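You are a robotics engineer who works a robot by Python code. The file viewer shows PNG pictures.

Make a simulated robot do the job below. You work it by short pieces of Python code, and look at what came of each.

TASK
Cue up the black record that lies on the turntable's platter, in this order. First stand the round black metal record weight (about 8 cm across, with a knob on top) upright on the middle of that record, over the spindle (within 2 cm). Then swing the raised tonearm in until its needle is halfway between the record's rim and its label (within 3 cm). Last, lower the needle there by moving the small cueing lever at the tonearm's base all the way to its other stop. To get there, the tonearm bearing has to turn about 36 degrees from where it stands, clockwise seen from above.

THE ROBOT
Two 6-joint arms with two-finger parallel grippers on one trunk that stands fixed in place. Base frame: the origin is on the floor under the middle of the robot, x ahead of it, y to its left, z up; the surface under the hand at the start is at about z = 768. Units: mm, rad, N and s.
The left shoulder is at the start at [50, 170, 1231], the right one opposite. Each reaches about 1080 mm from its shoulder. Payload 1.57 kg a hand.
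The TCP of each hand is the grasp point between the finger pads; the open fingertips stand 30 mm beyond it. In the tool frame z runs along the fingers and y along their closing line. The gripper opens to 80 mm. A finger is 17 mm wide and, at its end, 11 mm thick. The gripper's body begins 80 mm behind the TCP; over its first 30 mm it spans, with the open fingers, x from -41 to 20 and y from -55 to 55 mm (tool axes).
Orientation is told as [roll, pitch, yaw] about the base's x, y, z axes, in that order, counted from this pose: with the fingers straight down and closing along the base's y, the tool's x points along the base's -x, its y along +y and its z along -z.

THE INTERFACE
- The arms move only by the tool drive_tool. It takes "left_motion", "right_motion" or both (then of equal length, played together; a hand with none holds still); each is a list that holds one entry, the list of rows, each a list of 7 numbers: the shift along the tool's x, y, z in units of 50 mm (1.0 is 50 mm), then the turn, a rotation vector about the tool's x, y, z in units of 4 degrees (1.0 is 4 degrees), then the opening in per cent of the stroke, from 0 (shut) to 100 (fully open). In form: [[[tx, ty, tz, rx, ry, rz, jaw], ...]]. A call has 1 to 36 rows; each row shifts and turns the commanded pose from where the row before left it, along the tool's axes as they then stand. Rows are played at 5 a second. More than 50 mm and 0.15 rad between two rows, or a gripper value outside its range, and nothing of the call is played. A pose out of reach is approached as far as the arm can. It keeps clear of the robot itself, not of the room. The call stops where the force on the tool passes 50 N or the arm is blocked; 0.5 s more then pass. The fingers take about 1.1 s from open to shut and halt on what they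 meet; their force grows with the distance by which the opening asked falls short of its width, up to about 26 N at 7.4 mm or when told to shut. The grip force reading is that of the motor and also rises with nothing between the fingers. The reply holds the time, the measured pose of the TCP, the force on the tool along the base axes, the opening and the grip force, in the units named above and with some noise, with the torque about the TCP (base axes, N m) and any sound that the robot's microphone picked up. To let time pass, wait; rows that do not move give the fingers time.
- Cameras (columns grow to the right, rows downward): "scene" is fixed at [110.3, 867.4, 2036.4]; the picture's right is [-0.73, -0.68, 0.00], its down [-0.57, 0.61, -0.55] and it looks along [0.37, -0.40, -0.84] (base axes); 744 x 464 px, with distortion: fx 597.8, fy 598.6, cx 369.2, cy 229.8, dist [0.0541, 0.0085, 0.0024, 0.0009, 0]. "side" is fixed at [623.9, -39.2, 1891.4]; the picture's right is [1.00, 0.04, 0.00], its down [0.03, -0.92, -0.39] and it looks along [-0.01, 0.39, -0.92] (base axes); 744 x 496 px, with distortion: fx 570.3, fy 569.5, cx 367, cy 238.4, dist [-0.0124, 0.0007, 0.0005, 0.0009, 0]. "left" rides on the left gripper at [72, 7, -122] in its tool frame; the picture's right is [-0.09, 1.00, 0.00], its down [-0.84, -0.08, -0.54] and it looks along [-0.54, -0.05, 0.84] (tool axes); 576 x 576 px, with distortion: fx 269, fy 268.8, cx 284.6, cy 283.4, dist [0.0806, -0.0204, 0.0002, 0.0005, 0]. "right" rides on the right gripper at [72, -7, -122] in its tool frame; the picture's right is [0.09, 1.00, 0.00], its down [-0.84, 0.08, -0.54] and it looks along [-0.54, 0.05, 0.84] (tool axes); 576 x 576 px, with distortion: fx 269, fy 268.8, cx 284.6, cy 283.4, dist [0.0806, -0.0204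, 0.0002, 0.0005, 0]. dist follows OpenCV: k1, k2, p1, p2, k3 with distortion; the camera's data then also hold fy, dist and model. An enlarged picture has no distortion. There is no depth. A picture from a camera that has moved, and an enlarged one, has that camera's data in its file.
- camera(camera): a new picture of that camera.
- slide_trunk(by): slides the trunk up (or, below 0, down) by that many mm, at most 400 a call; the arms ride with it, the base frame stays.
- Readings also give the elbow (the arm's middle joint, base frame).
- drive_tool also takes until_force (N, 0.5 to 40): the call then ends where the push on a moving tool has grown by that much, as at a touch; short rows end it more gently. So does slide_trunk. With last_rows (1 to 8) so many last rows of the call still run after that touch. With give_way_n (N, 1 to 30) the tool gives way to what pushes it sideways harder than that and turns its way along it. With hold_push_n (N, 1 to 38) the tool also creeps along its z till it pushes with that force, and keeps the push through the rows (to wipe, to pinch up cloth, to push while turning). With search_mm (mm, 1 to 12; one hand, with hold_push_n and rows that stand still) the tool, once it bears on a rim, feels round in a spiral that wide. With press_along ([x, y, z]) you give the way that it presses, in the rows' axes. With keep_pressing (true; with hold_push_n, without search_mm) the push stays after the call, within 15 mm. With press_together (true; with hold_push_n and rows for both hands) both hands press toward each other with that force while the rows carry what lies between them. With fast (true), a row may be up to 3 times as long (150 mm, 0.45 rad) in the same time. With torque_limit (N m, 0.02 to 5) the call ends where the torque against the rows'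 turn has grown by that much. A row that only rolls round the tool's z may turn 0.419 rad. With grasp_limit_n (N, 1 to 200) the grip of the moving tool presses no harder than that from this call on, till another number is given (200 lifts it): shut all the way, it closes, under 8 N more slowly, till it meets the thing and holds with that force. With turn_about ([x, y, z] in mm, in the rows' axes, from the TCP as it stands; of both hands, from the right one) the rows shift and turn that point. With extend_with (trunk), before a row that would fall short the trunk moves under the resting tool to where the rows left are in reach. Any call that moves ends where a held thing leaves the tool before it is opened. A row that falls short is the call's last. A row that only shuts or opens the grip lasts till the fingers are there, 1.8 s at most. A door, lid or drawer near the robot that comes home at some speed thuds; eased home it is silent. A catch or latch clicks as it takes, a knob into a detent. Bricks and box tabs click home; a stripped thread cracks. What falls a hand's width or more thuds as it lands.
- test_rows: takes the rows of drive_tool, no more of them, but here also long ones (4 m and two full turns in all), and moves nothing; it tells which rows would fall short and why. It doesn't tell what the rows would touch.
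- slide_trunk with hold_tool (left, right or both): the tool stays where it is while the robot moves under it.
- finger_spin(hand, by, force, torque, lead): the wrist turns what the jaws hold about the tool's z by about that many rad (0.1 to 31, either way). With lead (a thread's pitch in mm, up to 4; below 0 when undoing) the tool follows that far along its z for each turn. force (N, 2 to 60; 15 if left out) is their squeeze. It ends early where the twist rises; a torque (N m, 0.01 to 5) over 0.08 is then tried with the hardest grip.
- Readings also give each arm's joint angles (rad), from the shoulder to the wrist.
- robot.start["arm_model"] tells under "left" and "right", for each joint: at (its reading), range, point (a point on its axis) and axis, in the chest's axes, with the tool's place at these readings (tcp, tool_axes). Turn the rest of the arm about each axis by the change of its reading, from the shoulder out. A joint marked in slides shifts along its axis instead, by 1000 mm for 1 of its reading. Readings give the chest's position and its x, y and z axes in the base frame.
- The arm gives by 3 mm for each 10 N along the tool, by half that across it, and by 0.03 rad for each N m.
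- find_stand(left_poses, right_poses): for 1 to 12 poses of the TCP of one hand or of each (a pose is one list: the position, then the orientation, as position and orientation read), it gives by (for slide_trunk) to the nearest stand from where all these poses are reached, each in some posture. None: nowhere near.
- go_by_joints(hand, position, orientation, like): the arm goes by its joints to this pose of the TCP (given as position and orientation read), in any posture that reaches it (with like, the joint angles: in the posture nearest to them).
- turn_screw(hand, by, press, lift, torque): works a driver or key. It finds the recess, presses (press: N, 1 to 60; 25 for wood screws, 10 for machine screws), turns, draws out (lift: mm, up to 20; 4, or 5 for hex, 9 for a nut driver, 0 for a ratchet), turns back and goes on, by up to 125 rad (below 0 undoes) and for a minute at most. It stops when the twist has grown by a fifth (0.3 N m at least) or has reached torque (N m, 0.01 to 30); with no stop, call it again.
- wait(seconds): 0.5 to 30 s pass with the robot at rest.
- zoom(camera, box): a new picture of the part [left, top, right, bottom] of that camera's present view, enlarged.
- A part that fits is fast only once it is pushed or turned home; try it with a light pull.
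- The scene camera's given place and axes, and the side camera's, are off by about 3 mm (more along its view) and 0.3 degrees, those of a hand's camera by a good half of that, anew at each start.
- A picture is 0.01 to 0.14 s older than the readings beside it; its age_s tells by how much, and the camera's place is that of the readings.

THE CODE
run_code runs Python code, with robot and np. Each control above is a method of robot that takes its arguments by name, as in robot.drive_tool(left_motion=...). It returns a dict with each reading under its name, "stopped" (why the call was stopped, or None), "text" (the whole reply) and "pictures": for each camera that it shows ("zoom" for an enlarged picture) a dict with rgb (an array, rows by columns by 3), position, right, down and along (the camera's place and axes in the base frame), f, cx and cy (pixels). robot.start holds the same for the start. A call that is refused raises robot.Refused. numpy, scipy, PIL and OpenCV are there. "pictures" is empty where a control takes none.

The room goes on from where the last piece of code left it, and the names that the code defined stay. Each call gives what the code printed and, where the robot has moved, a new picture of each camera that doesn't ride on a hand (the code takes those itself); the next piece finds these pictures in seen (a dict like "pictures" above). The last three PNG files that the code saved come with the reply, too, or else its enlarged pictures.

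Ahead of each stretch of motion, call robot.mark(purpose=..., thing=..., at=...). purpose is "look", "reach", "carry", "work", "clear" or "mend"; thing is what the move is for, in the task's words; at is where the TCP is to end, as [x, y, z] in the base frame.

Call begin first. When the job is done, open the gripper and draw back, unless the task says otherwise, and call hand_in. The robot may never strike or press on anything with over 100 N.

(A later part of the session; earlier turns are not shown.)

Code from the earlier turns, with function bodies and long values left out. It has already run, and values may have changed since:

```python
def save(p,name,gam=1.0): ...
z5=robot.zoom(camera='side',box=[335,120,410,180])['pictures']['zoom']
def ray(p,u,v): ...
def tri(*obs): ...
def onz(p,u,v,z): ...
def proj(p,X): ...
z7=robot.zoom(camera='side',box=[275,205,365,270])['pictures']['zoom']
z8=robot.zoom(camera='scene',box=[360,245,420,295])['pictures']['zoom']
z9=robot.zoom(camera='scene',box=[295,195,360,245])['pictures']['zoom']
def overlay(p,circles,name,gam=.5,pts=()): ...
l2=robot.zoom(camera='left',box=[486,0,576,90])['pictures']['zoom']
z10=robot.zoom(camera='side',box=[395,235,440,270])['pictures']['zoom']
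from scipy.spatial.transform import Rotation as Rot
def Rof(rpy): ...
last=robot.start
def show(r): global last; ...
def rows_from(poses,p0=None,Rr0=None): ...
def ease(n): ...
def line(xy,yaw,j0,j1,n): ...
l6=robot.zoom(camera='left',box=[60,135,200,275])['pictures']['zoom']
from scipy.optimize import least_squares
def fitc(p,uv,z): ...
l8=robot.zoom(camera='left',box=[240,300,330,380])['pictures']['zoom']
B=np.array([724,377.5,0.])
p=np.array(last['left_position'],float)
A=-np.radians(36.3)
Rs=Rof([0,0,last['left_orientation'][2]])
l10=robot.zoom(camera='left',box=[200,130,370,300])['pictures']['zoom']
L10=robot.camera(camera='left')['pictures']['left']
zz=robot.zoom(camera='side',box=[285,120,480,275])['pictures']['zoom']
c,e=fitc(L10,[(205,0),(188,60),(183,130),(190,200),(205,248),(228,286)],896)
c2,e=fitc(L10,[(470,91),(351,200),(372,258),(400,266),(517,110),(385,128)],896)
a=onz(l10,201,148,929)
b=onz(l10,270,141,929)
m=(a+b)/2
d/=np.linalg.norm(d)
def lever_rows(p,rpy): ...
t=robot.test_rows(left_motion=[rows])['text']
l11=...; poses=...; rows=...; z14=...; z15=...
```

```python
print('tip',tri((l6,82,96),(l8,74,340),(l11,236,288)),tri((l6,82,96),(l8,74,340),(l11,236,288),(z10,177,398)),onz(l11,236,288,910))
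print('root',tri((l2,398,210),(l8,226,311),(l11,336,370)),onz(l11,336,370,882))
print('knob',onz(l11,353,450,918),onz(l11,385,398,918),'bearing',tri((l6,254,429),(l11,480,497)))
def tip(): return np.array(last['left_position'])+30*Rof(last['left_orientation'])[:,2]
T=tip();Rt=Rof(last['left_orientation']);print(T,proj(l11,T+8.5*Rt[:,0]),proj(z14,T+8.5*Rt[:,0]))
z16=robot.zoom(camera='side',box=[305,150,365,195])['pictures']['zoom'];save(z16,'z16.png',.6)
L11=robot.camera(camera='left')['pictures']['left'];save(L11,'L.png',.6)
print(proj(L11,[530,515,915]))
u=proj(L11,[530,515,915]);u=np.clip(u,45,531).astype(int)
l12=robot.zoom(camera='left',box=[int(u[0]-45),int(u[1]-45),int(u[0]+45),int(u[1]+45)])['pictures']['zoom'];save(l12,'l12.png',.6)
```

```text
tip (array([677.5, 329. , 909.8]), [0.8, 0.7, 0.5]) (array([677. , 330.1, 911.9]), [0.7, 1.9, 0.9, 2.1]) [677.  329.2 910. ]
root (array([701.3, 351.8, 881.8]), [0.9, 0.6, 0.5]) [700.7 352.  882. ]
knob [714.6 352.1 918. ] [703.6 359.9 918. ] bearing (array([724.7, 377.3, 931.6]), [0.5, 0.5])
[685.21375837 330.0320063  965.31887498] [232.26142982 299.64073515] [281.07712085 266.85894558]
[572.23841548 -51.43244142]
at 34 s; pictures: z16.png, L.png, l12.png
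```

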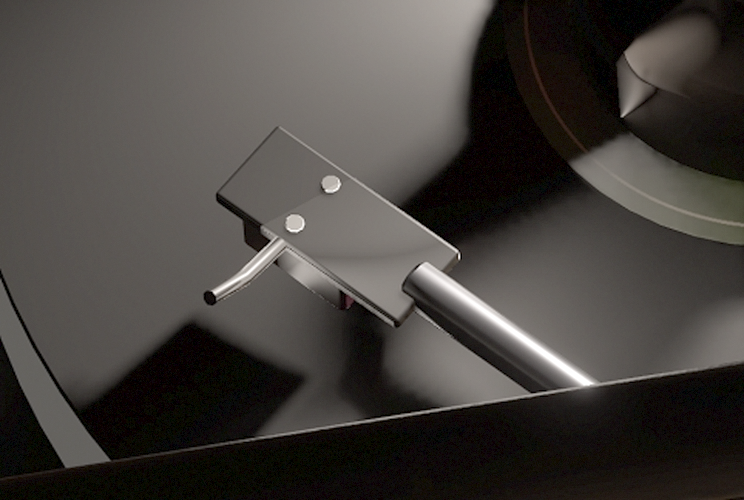

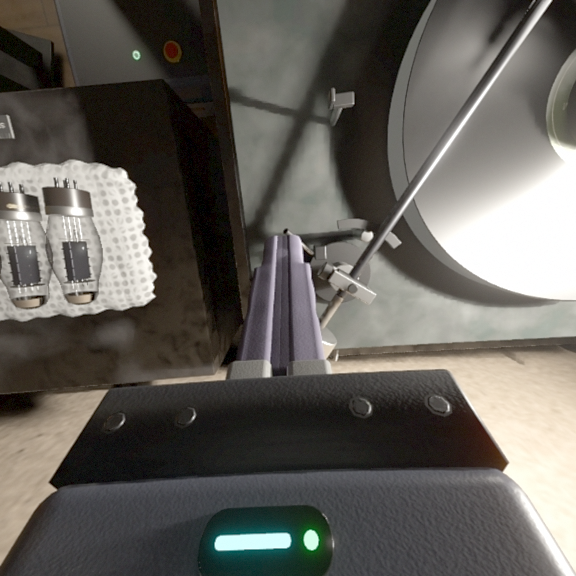

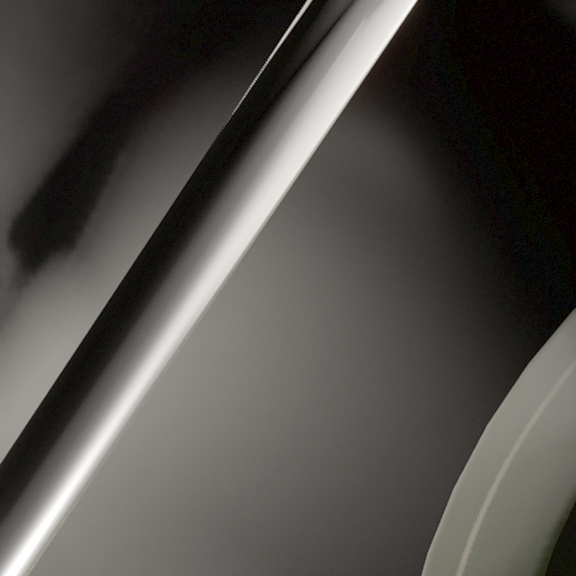

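```python
show(robot.slide_trunk(by=914.5-tip()[2]))
T0=tip();print(T0)
th0=last['left_orientation'][1]; wz=T0[2]+250*np.cos(th0)
H=np.array([701.2,329.3,882.]);r=37.3
a0=np.arctan2(H[0]-T0[0],T0[2]-H[2]); r0=np.hypot(H[0]-T0[0],T0[2]-H[2]); a1=np.arccos((wz-250-H[2])/r)
poses=[];n=14
for i in range(1,n+1):
    s=i/n;a=a0+(a1-a0)*s;rr=r0+(r-r0)*s
    z=H[2]+rr*np.cos(a);th=np.arccos(np.clip((wz-z)/250,-1,1));R=Rof([0,th,0])
    poses.append((np.array([H[0]-rr*np.sin(a),T0[1]+(H[1]-T0[1])*s,z])-30*R[:,2],R,0))
    print(np.degrees([a,th]).round(1),end=' ')
rows=rows_from(poses)
t=robot.test_rows(left_motion=[rows])['text'];print(t)
if t.startswith('every') and np.linalg.norm(last['left_contact_force'])<3:
    robot.mark(purpose='work',thing='cueing lever',at=[668,329,915])
    show(robot.drive_tool(left_motion=[rows],until_force=5));print(tip())
l13=robot.zoom(camera='left',box=[220,170,380,330])['pictures']['zoom'];save(l13,'l13.png',.6)
z17=robot.zoom(camera='side',box=[375,220,455,290])['pictures']['zoom'];save(z17,'z17.png',.6)
z18=robot.zoom(camera='scene',box=[300,190,375,250])['pictures']['zoom'];save(z18,'z18.png',.6)
```

```text
{'stopped': None, 't': 35.1, 'left_position': [696.8, 328.8, 941.4], 'left_orientation': [0.0, 0.348, -0.009], 'left_contact_force': [0.2, 0.1, -0.1], 'left_moment': [-0.02, 0.01, 0.0], 'left_finger_gap': 0.1, 'left_grip_force': 20.5, 'right_position': [794.6, -170.7, 929.7], 'right_contact_force': [0.3, 0.6, 0.0]}
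[686.56986301 328.89207372 913.19830112]
[27.9 19.6] [30.7 19.1] [33.5 18.6] [36.3 18. ] [39.1 17.3] [41.9 16.5] [44.7 15.7] [47.5 14.7] [50.3 13.6] [53.1 12.3] [55.9 10.7] [58.6  8.9] [61.4  6.3] [64.2  0. ] every row is in reach
{'stopped': None, 't': 39.1, 'left_position': [668.4, 330.8, 929.2], 'left_orientation': [0.005, 0.004, 0.005], 'left_contact_force': [-0.6, -0.2, 0.0], 'left_moment': [0.02, -0.04, 0.03], 'left_finger_gap': 0.1, 'left_grip_force': 20.9, 'right_position': [794.6, -170.7, 929.6], 'right_contact_force': [0.1, 0.8, -0.4]}
  > left joints allow a turn about the tool's z of: [2.618, -3.142]
[668.27925333 330.94939751 899.200615  ]
at 39 s; pictures: scene, side, l13.png, z17.png, z18.png
```

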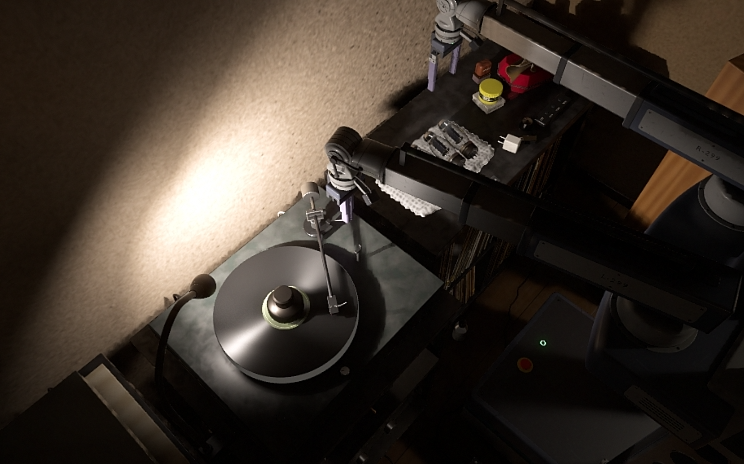

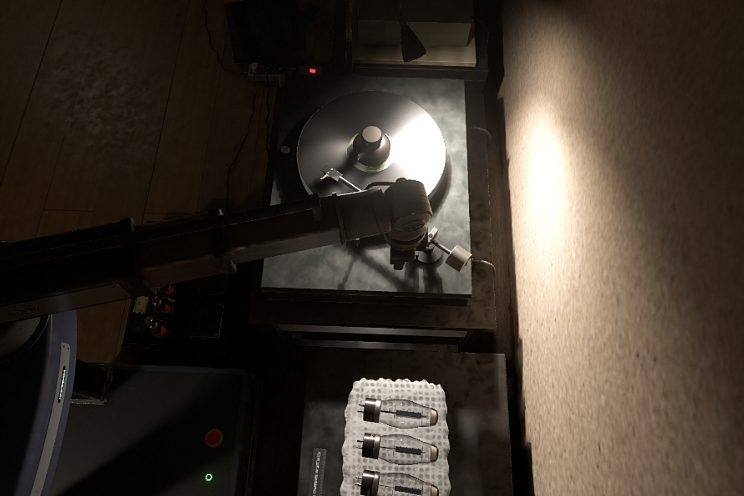

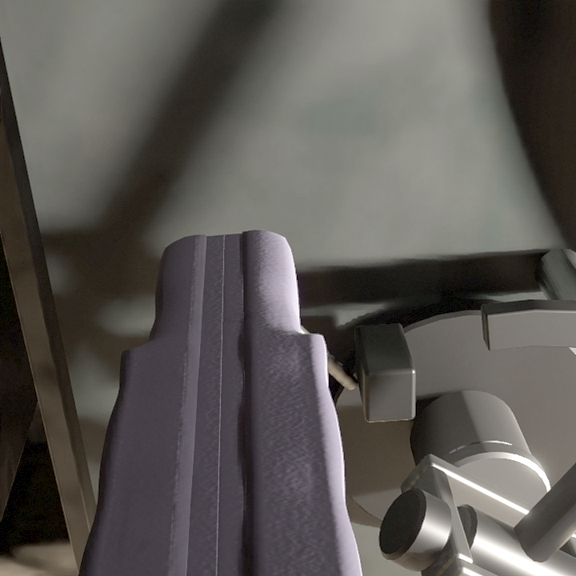

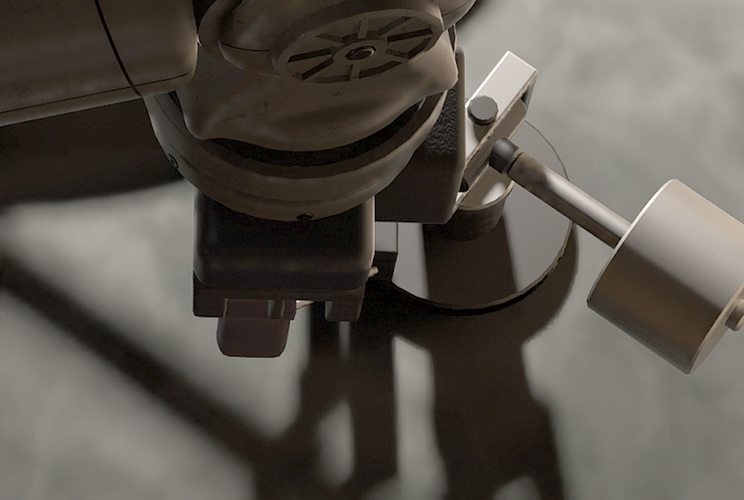

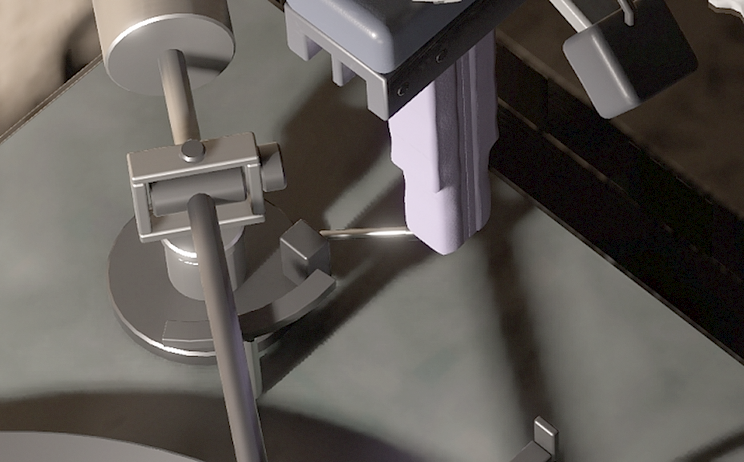

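```python
show(robot.slide_trunk(by=-22,until_force=3));print(tip())
l14=robot.zoom(camera='left',box=[220,170,380,330])['pictures']['zoom'];save(l14,'l14.png',.6)
z19=robot.zoom(camera='side',box=[305,150,365,195])['pictures']['zoom'];save(z19,'z19.png',.6)
z20=robot.zoom(camera='scene',box=[300,190,375,250])['pictures']['zoom'];save(z20,'z20.png',.6)
```

```text
{'stopped': 'the force on the tool passed its limit at 86 N (the readings are from after the stop); the commanded pose is now the measured one', 't': 40.8, 'left_position': [668.5, 330.2, 916.4], 'left_orientation': [0.005, 0.006, 0.005], 'left_contact_force': [0.9, -0.1, 0.4], 'left_moment': [0.0, -0.01, -0.02], 'left_finger_gap': 13.9, 'left_grip_force': 0.4, 'right_position': [793.6, -169.9, 917.0], 'right_contact_force': [-0.5, 0.1, 0.1]}
  > stops so far: 1, the hardest at 86 N
  > stopped: the force on the tool passed its limit at 86 N (the readings are from after the stop); the commanded pose is now the measured one
[668.31925559 330.34909752 886.40091499]
at 41 s; hardest force stop 86 N; pictures: scene, side, l14.png, z19.png, z20.png
```

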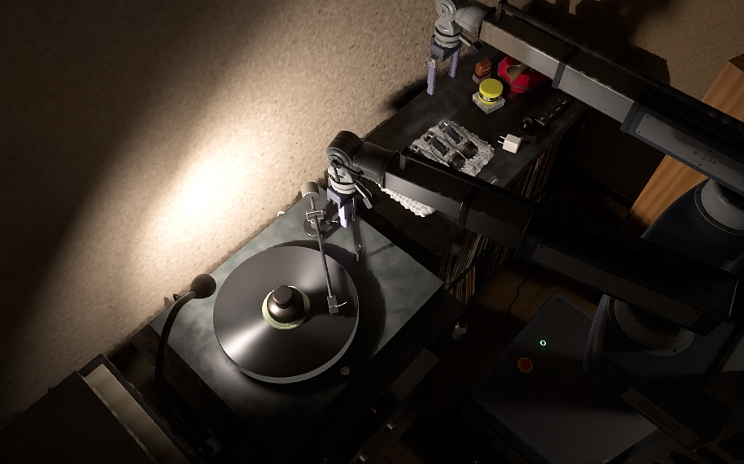

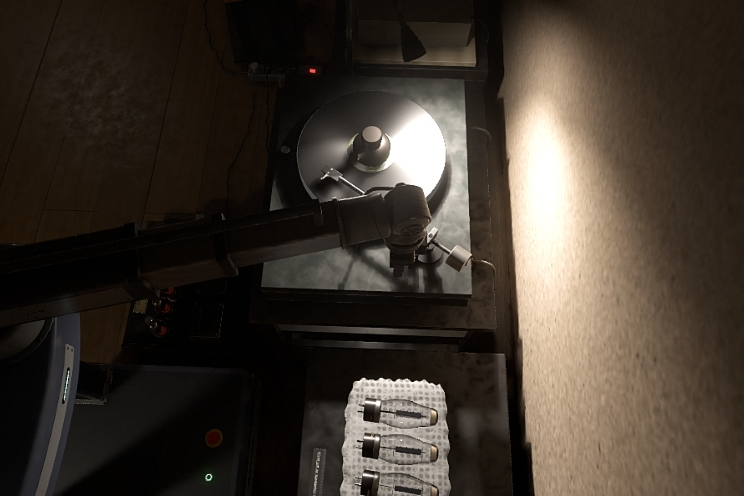

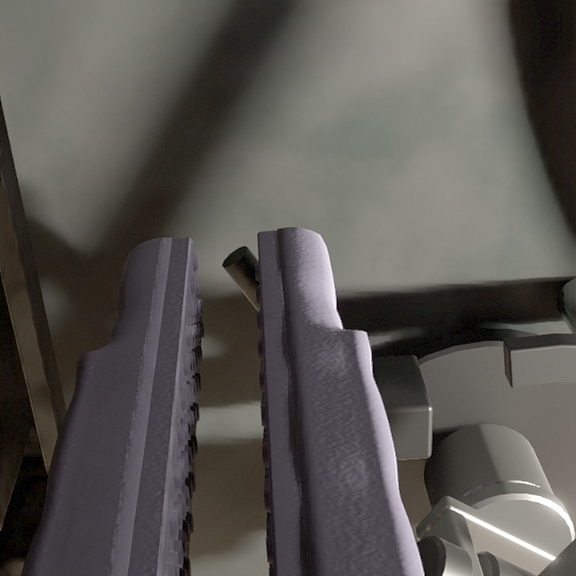

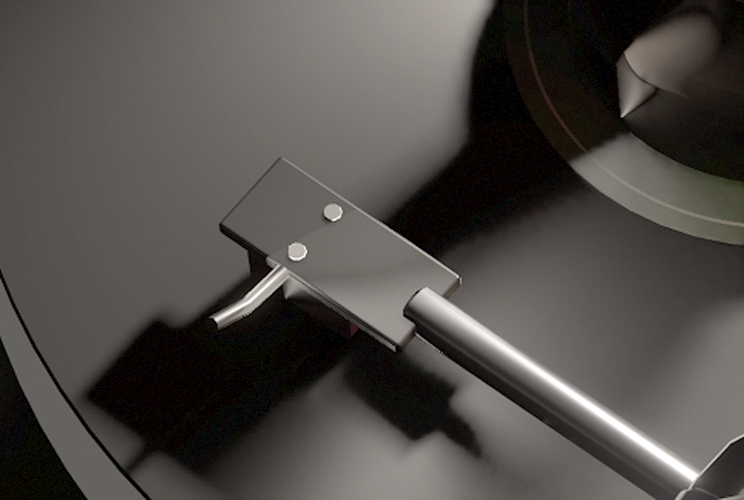

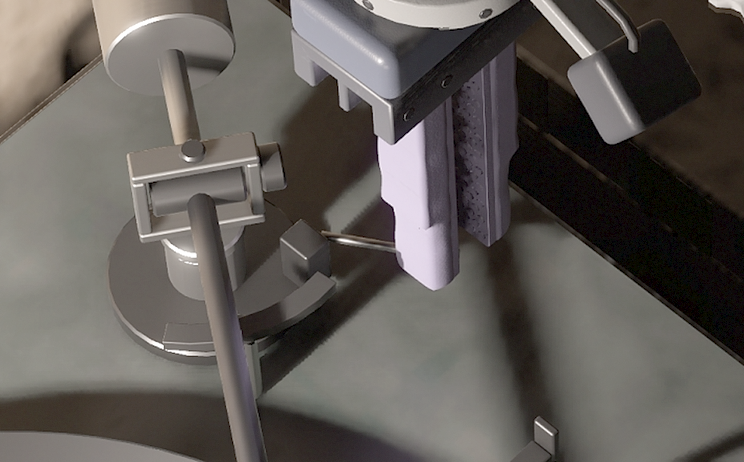

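```python
def ony(p,u,v,y):
    o,d=ray(p,u,v);return (o+d*(y-o[1])/d[1]).round(1)
Hh=np.array([701.2,351.8,882.])
def ltip(a): return Hh+[-36.8*np.sin(np.radians(a)),-22.6,36.8*np.cos(np.radians(a))]
for a in(40.5,65,70,75,80,85,90):
    d=proj(z20,ltip(a))-proj(z20,Hh)
    print(a,ltip(a).round(1),proj(l14,ltip(a)).round(),'scene slope',np.degrees(np.arctan2(d[1],d[0])).round(1))
print('obs slopes',np.degrees(np.arctan2(172-232,527-408)),np.degrees(np.arctan2(0,90)),np.degrees(np.arctan2(248-234,397-323)))
print('head before',tri((z15,338,265),(z16,331,184)),'after',tri((z19,333,212),(z15,338,265)))
z21=robot.zoom(camera='scene',box=[300,270,370,330])['pictures']['zoom'];save(z21,'z21.png',.6)
z22=robot.zoom(camera='scene',box=[320,205,365,240])['pictures']['zoom'];save(z22,'z22.png',.6)
L=robot.camera(camera='left')['pictures']['left'];save(L,'L.png',.6)
```

```text
40.5 [677.3 329.2 910. ] [246. 401.] scene slope -26.9
65 [667.8 329.2 897.6] [240. 311.] scene slope -5.4
70 [666.6 329.2 894.6] [239. 296.] scene slope -1.9
75 [665.7 329.2 891.5] [238. 282.] scene slope 1.3
80 [665.  329.2 888.4] [238. 270.] scene slope 4.2
85 [664.5 329.2 885.2] [237. 260.] scene slope 6.9
90 [664.4 329.2 882. ] [237. 252.] scene slope 9.4
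obs slopes -26.757318171876566 0.0 10.713123022791036
head before (array([535.7, 520.4, 931.2]), [2.1, 2.1]) after (array([536.8, 518.3, 926. ]), [3.1, 3.1])
at 41 s; pictures: z21.png, z22.png, L.png
```

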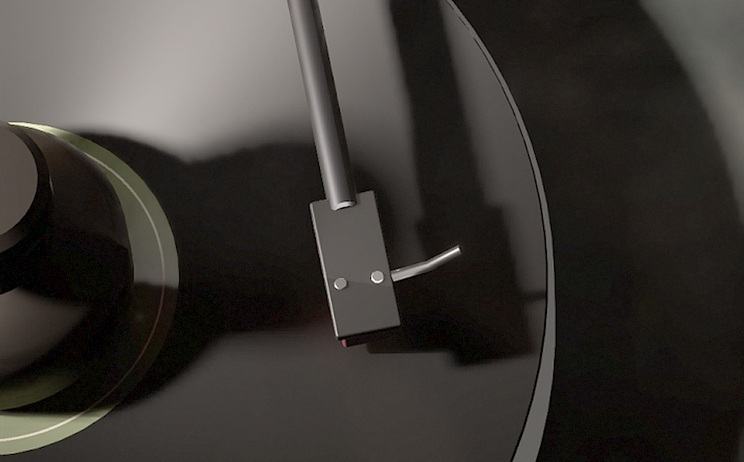

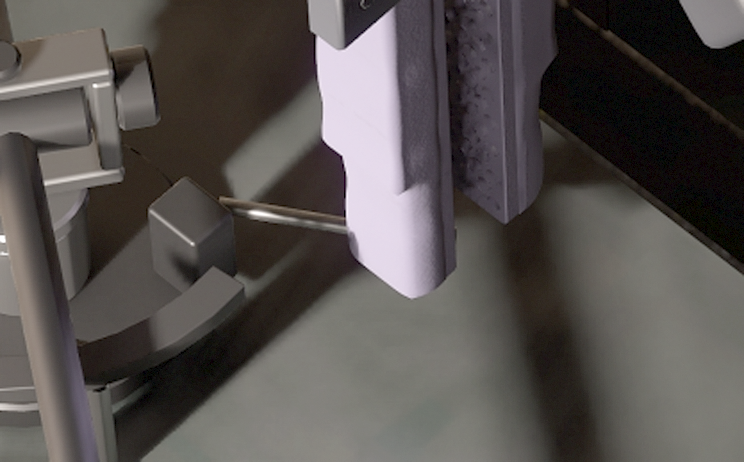

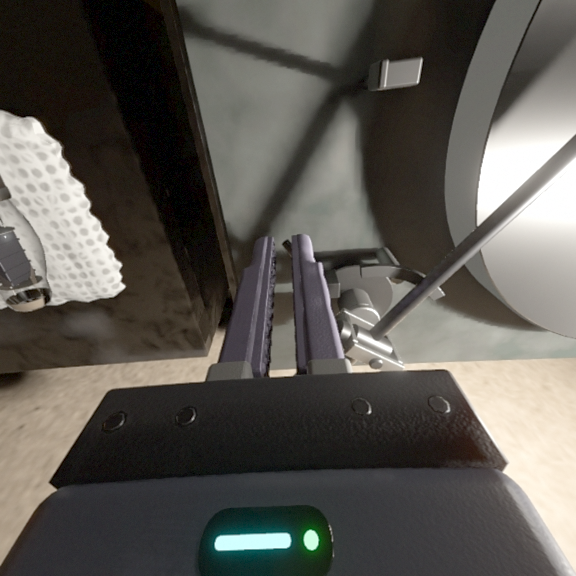

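```python
print('head after',tri((z19,333,212),(z21,340,284)))
robot.mark(purpose='clear',thing='cueing lever',at=[668,330,1010])
show(robot.drive_tool(left_motion=[[[0,0,0,0,0,0,55]]]))
l15=robot.zoom(camera='left',box=[220,170,380,330])['pictures']['zoom'];save(l15,'l15.png',.6)
show(robot.slide_trunk(by=94))
l16=robot.zoom(camera='left',box=[250,140,370,260])['pictures']['zoom'];save(l16,'l16.png',.6)
z23=robot.zoom(camera='scene',box=[295,195,360,245])['pictures']['zoom'];save(z23,'z23.png',.6)
```

```text
head after (array([535.5, 520.7, 920.8]), [2.1, 2.1])
{'stopped': None, 't': 41.8, 'left_position': [668.4, 330.6, 916.4], 'left_orientation': [0.004, 0.007, 0.006], 'left_contact_force': [0.1, 1.0, 0.0], 'left_moment': [0.0, -0.03, 0.0], 'left_finger_gap': 43.3, 'left_grip_force': 0.1, 'right_position': [793.5, -169.7, 917.0], 'right_contact_force': [-0.4, -0.3, 0.3]}
  > left joints allow a turn about the tool's z of: [2.618, -3.142]
  > stops so far: 1, the hardest at 86 N
{'stopped': None, 't': 43.5, 'left_position': [667.1, 327.8, 1010.7], 'left_orientation': [0.004, 0.005, 0.007], 'left_contact_force': [0.0, -0.5, 0.0], 'left_moment': [0.03, -0.03, 0.02], 'left_finger_gap': 43.3, 'left_grip_force': 0.0, 'right_position': [793.5, -170.4, 1010.1], 'right_contact_force': [-0.2, -0.6, -0.1]}
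  > stops so far: 1, the hardest at 86 N
at 44 s; pictures: scene, side, l15.png, l16.png, z23.png
```

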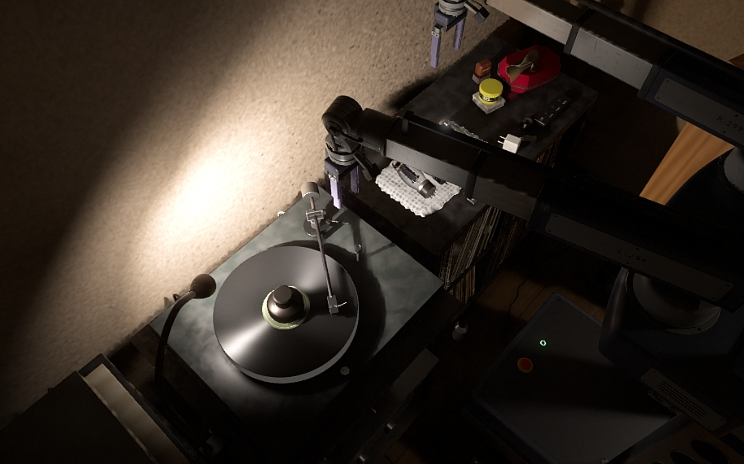

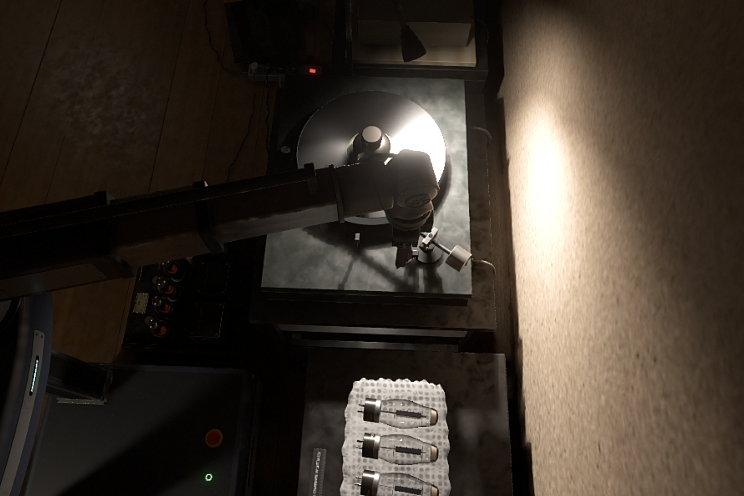

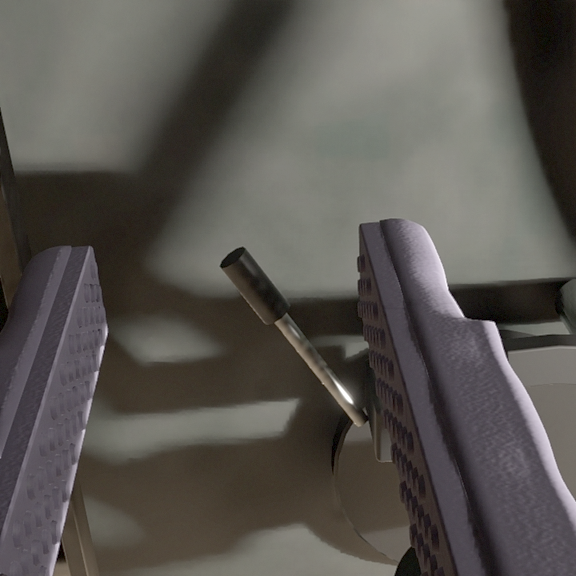

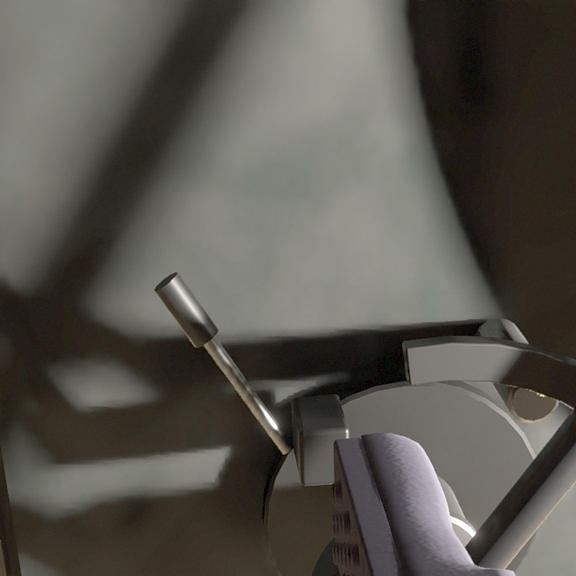

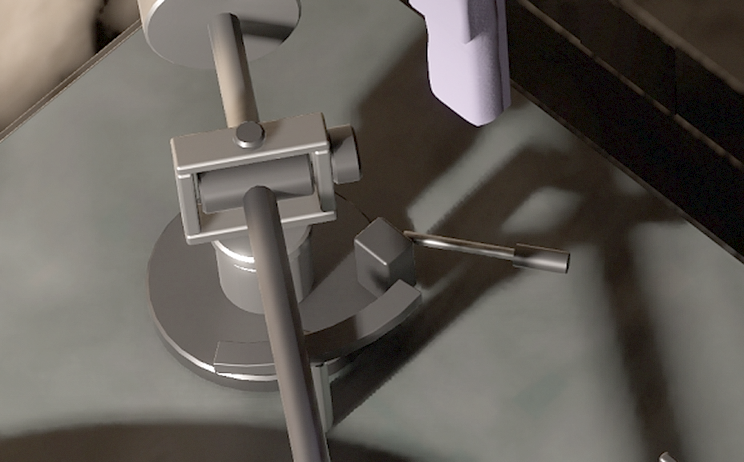

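```python
def res(x):
    r,w,a0,a1=x;o=[]
    def tp(a):return Hh+[-r*np.sin(np.radians(a)),-w,r*np.cos(np.radians(a))]
    for p,root,t,a in[(z9,(405,234),(527,172),a0),(z23,(405,234),(569,263),a1),(l8,(226,311),(74,340),a0),(l11,(336,370),(236,288),a0),(z10,(347,321),(177,398),a0),(l15,(362,422),(234,257),a1),(l16,(287,451),(166,282),a1)]:
        sc=np.linalg.norm(Hh-p['position'])/p['f']
        o+=list((proj(p,tp(a))-proj(p,Hh)-(np.array(t)-root))*sc)
    return o
s=least_squares(res,[36.8,22.6,40,88]);print(s.x.round(1),np.abs(s.fun).max().round(2))
```

```text
[36.3 22.1 40.5 90.3] 1.04
at 44 s; pictures: none, as the robot has not moved
```

```python
robot.mark(purpose='clear',thing='turntable',at=[640,180,1010])
show(robot.drive_tool(left_motion=[line([640,180],0,55,100,7)]))
f1=robot.zoom(camera='side',box=[275,80,490,290])['pictures']['zoom'];save(f1,'f1.png',.7)
f2=robot.zoom(camera='side',box=[305,150,365,195])['pictures']['zoom'];save(f2,'f2.png',.45)
f3=robot.zoom(camera='scene',box=[195,175,400,390])['pictures']['zoom'];save(f3,'f3.png',.6)
m=(onz(f2,333,212,920.8)+onz(f2,297,251,920.8))/2;c=onz(z5,363.5,258,898.8);print('radius of cartridge',np.linalg.norm((m-c)[:2]))
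```

```text
{'stopped': None, 't': 45.3, 'left_position': [640.0, 181.3, 1010.1], 'left_orientation': [0.002, 0.001, 0.001], 'left_contact_force': [-0.2, 0.5, 0.2], 'left_moment': [-0.01, 0.0, 0.03], 'left_finger_gap': 77.6, 'left_grip_force': 0.0, 'right_position': [793.4, -170.7, 1010.2], 'right_contact_force': [0.3, -0.8, -0.5]}
  > left joints allow a turn about the tool's z of: [2.967, -2.967]
  > stops so far: 1, the hardest at 86 N
radius of cartridge 100.52852828923731
at 45 s; pictures: scene, side, f1.png, f2.png, f3.png
```

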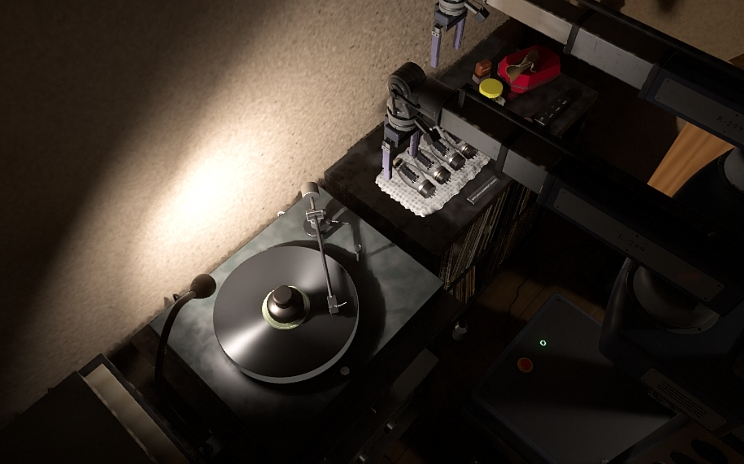

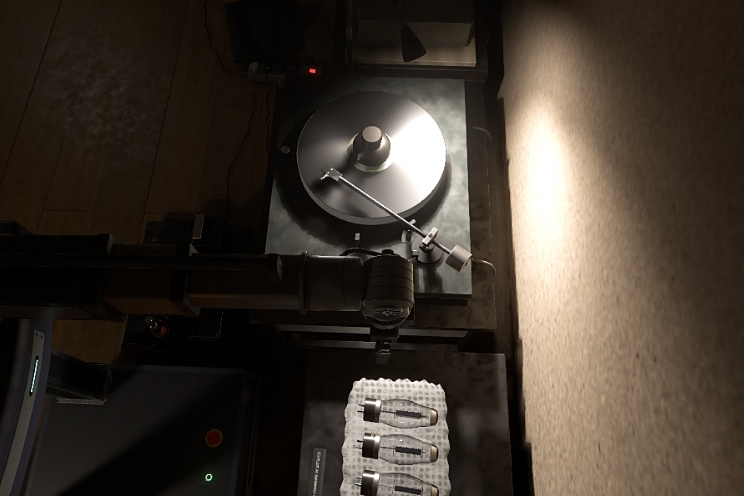

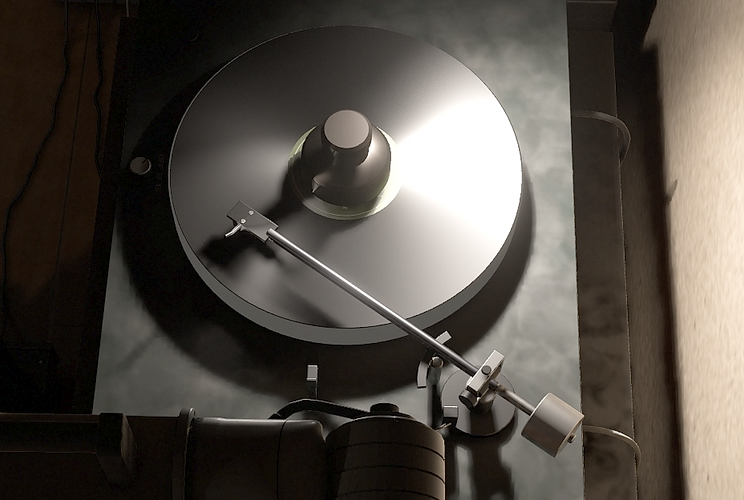

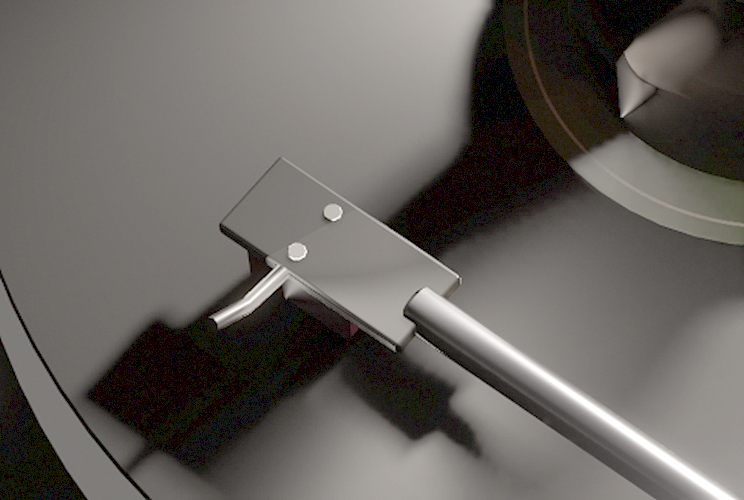

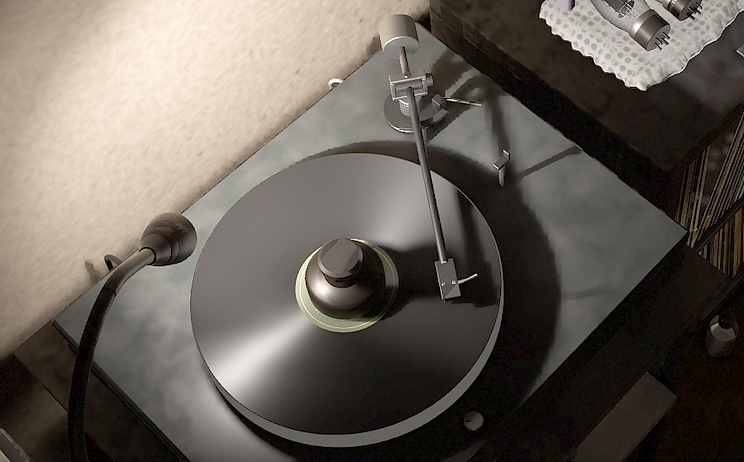

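Request:
hand_in()

```text
Handed in.
```

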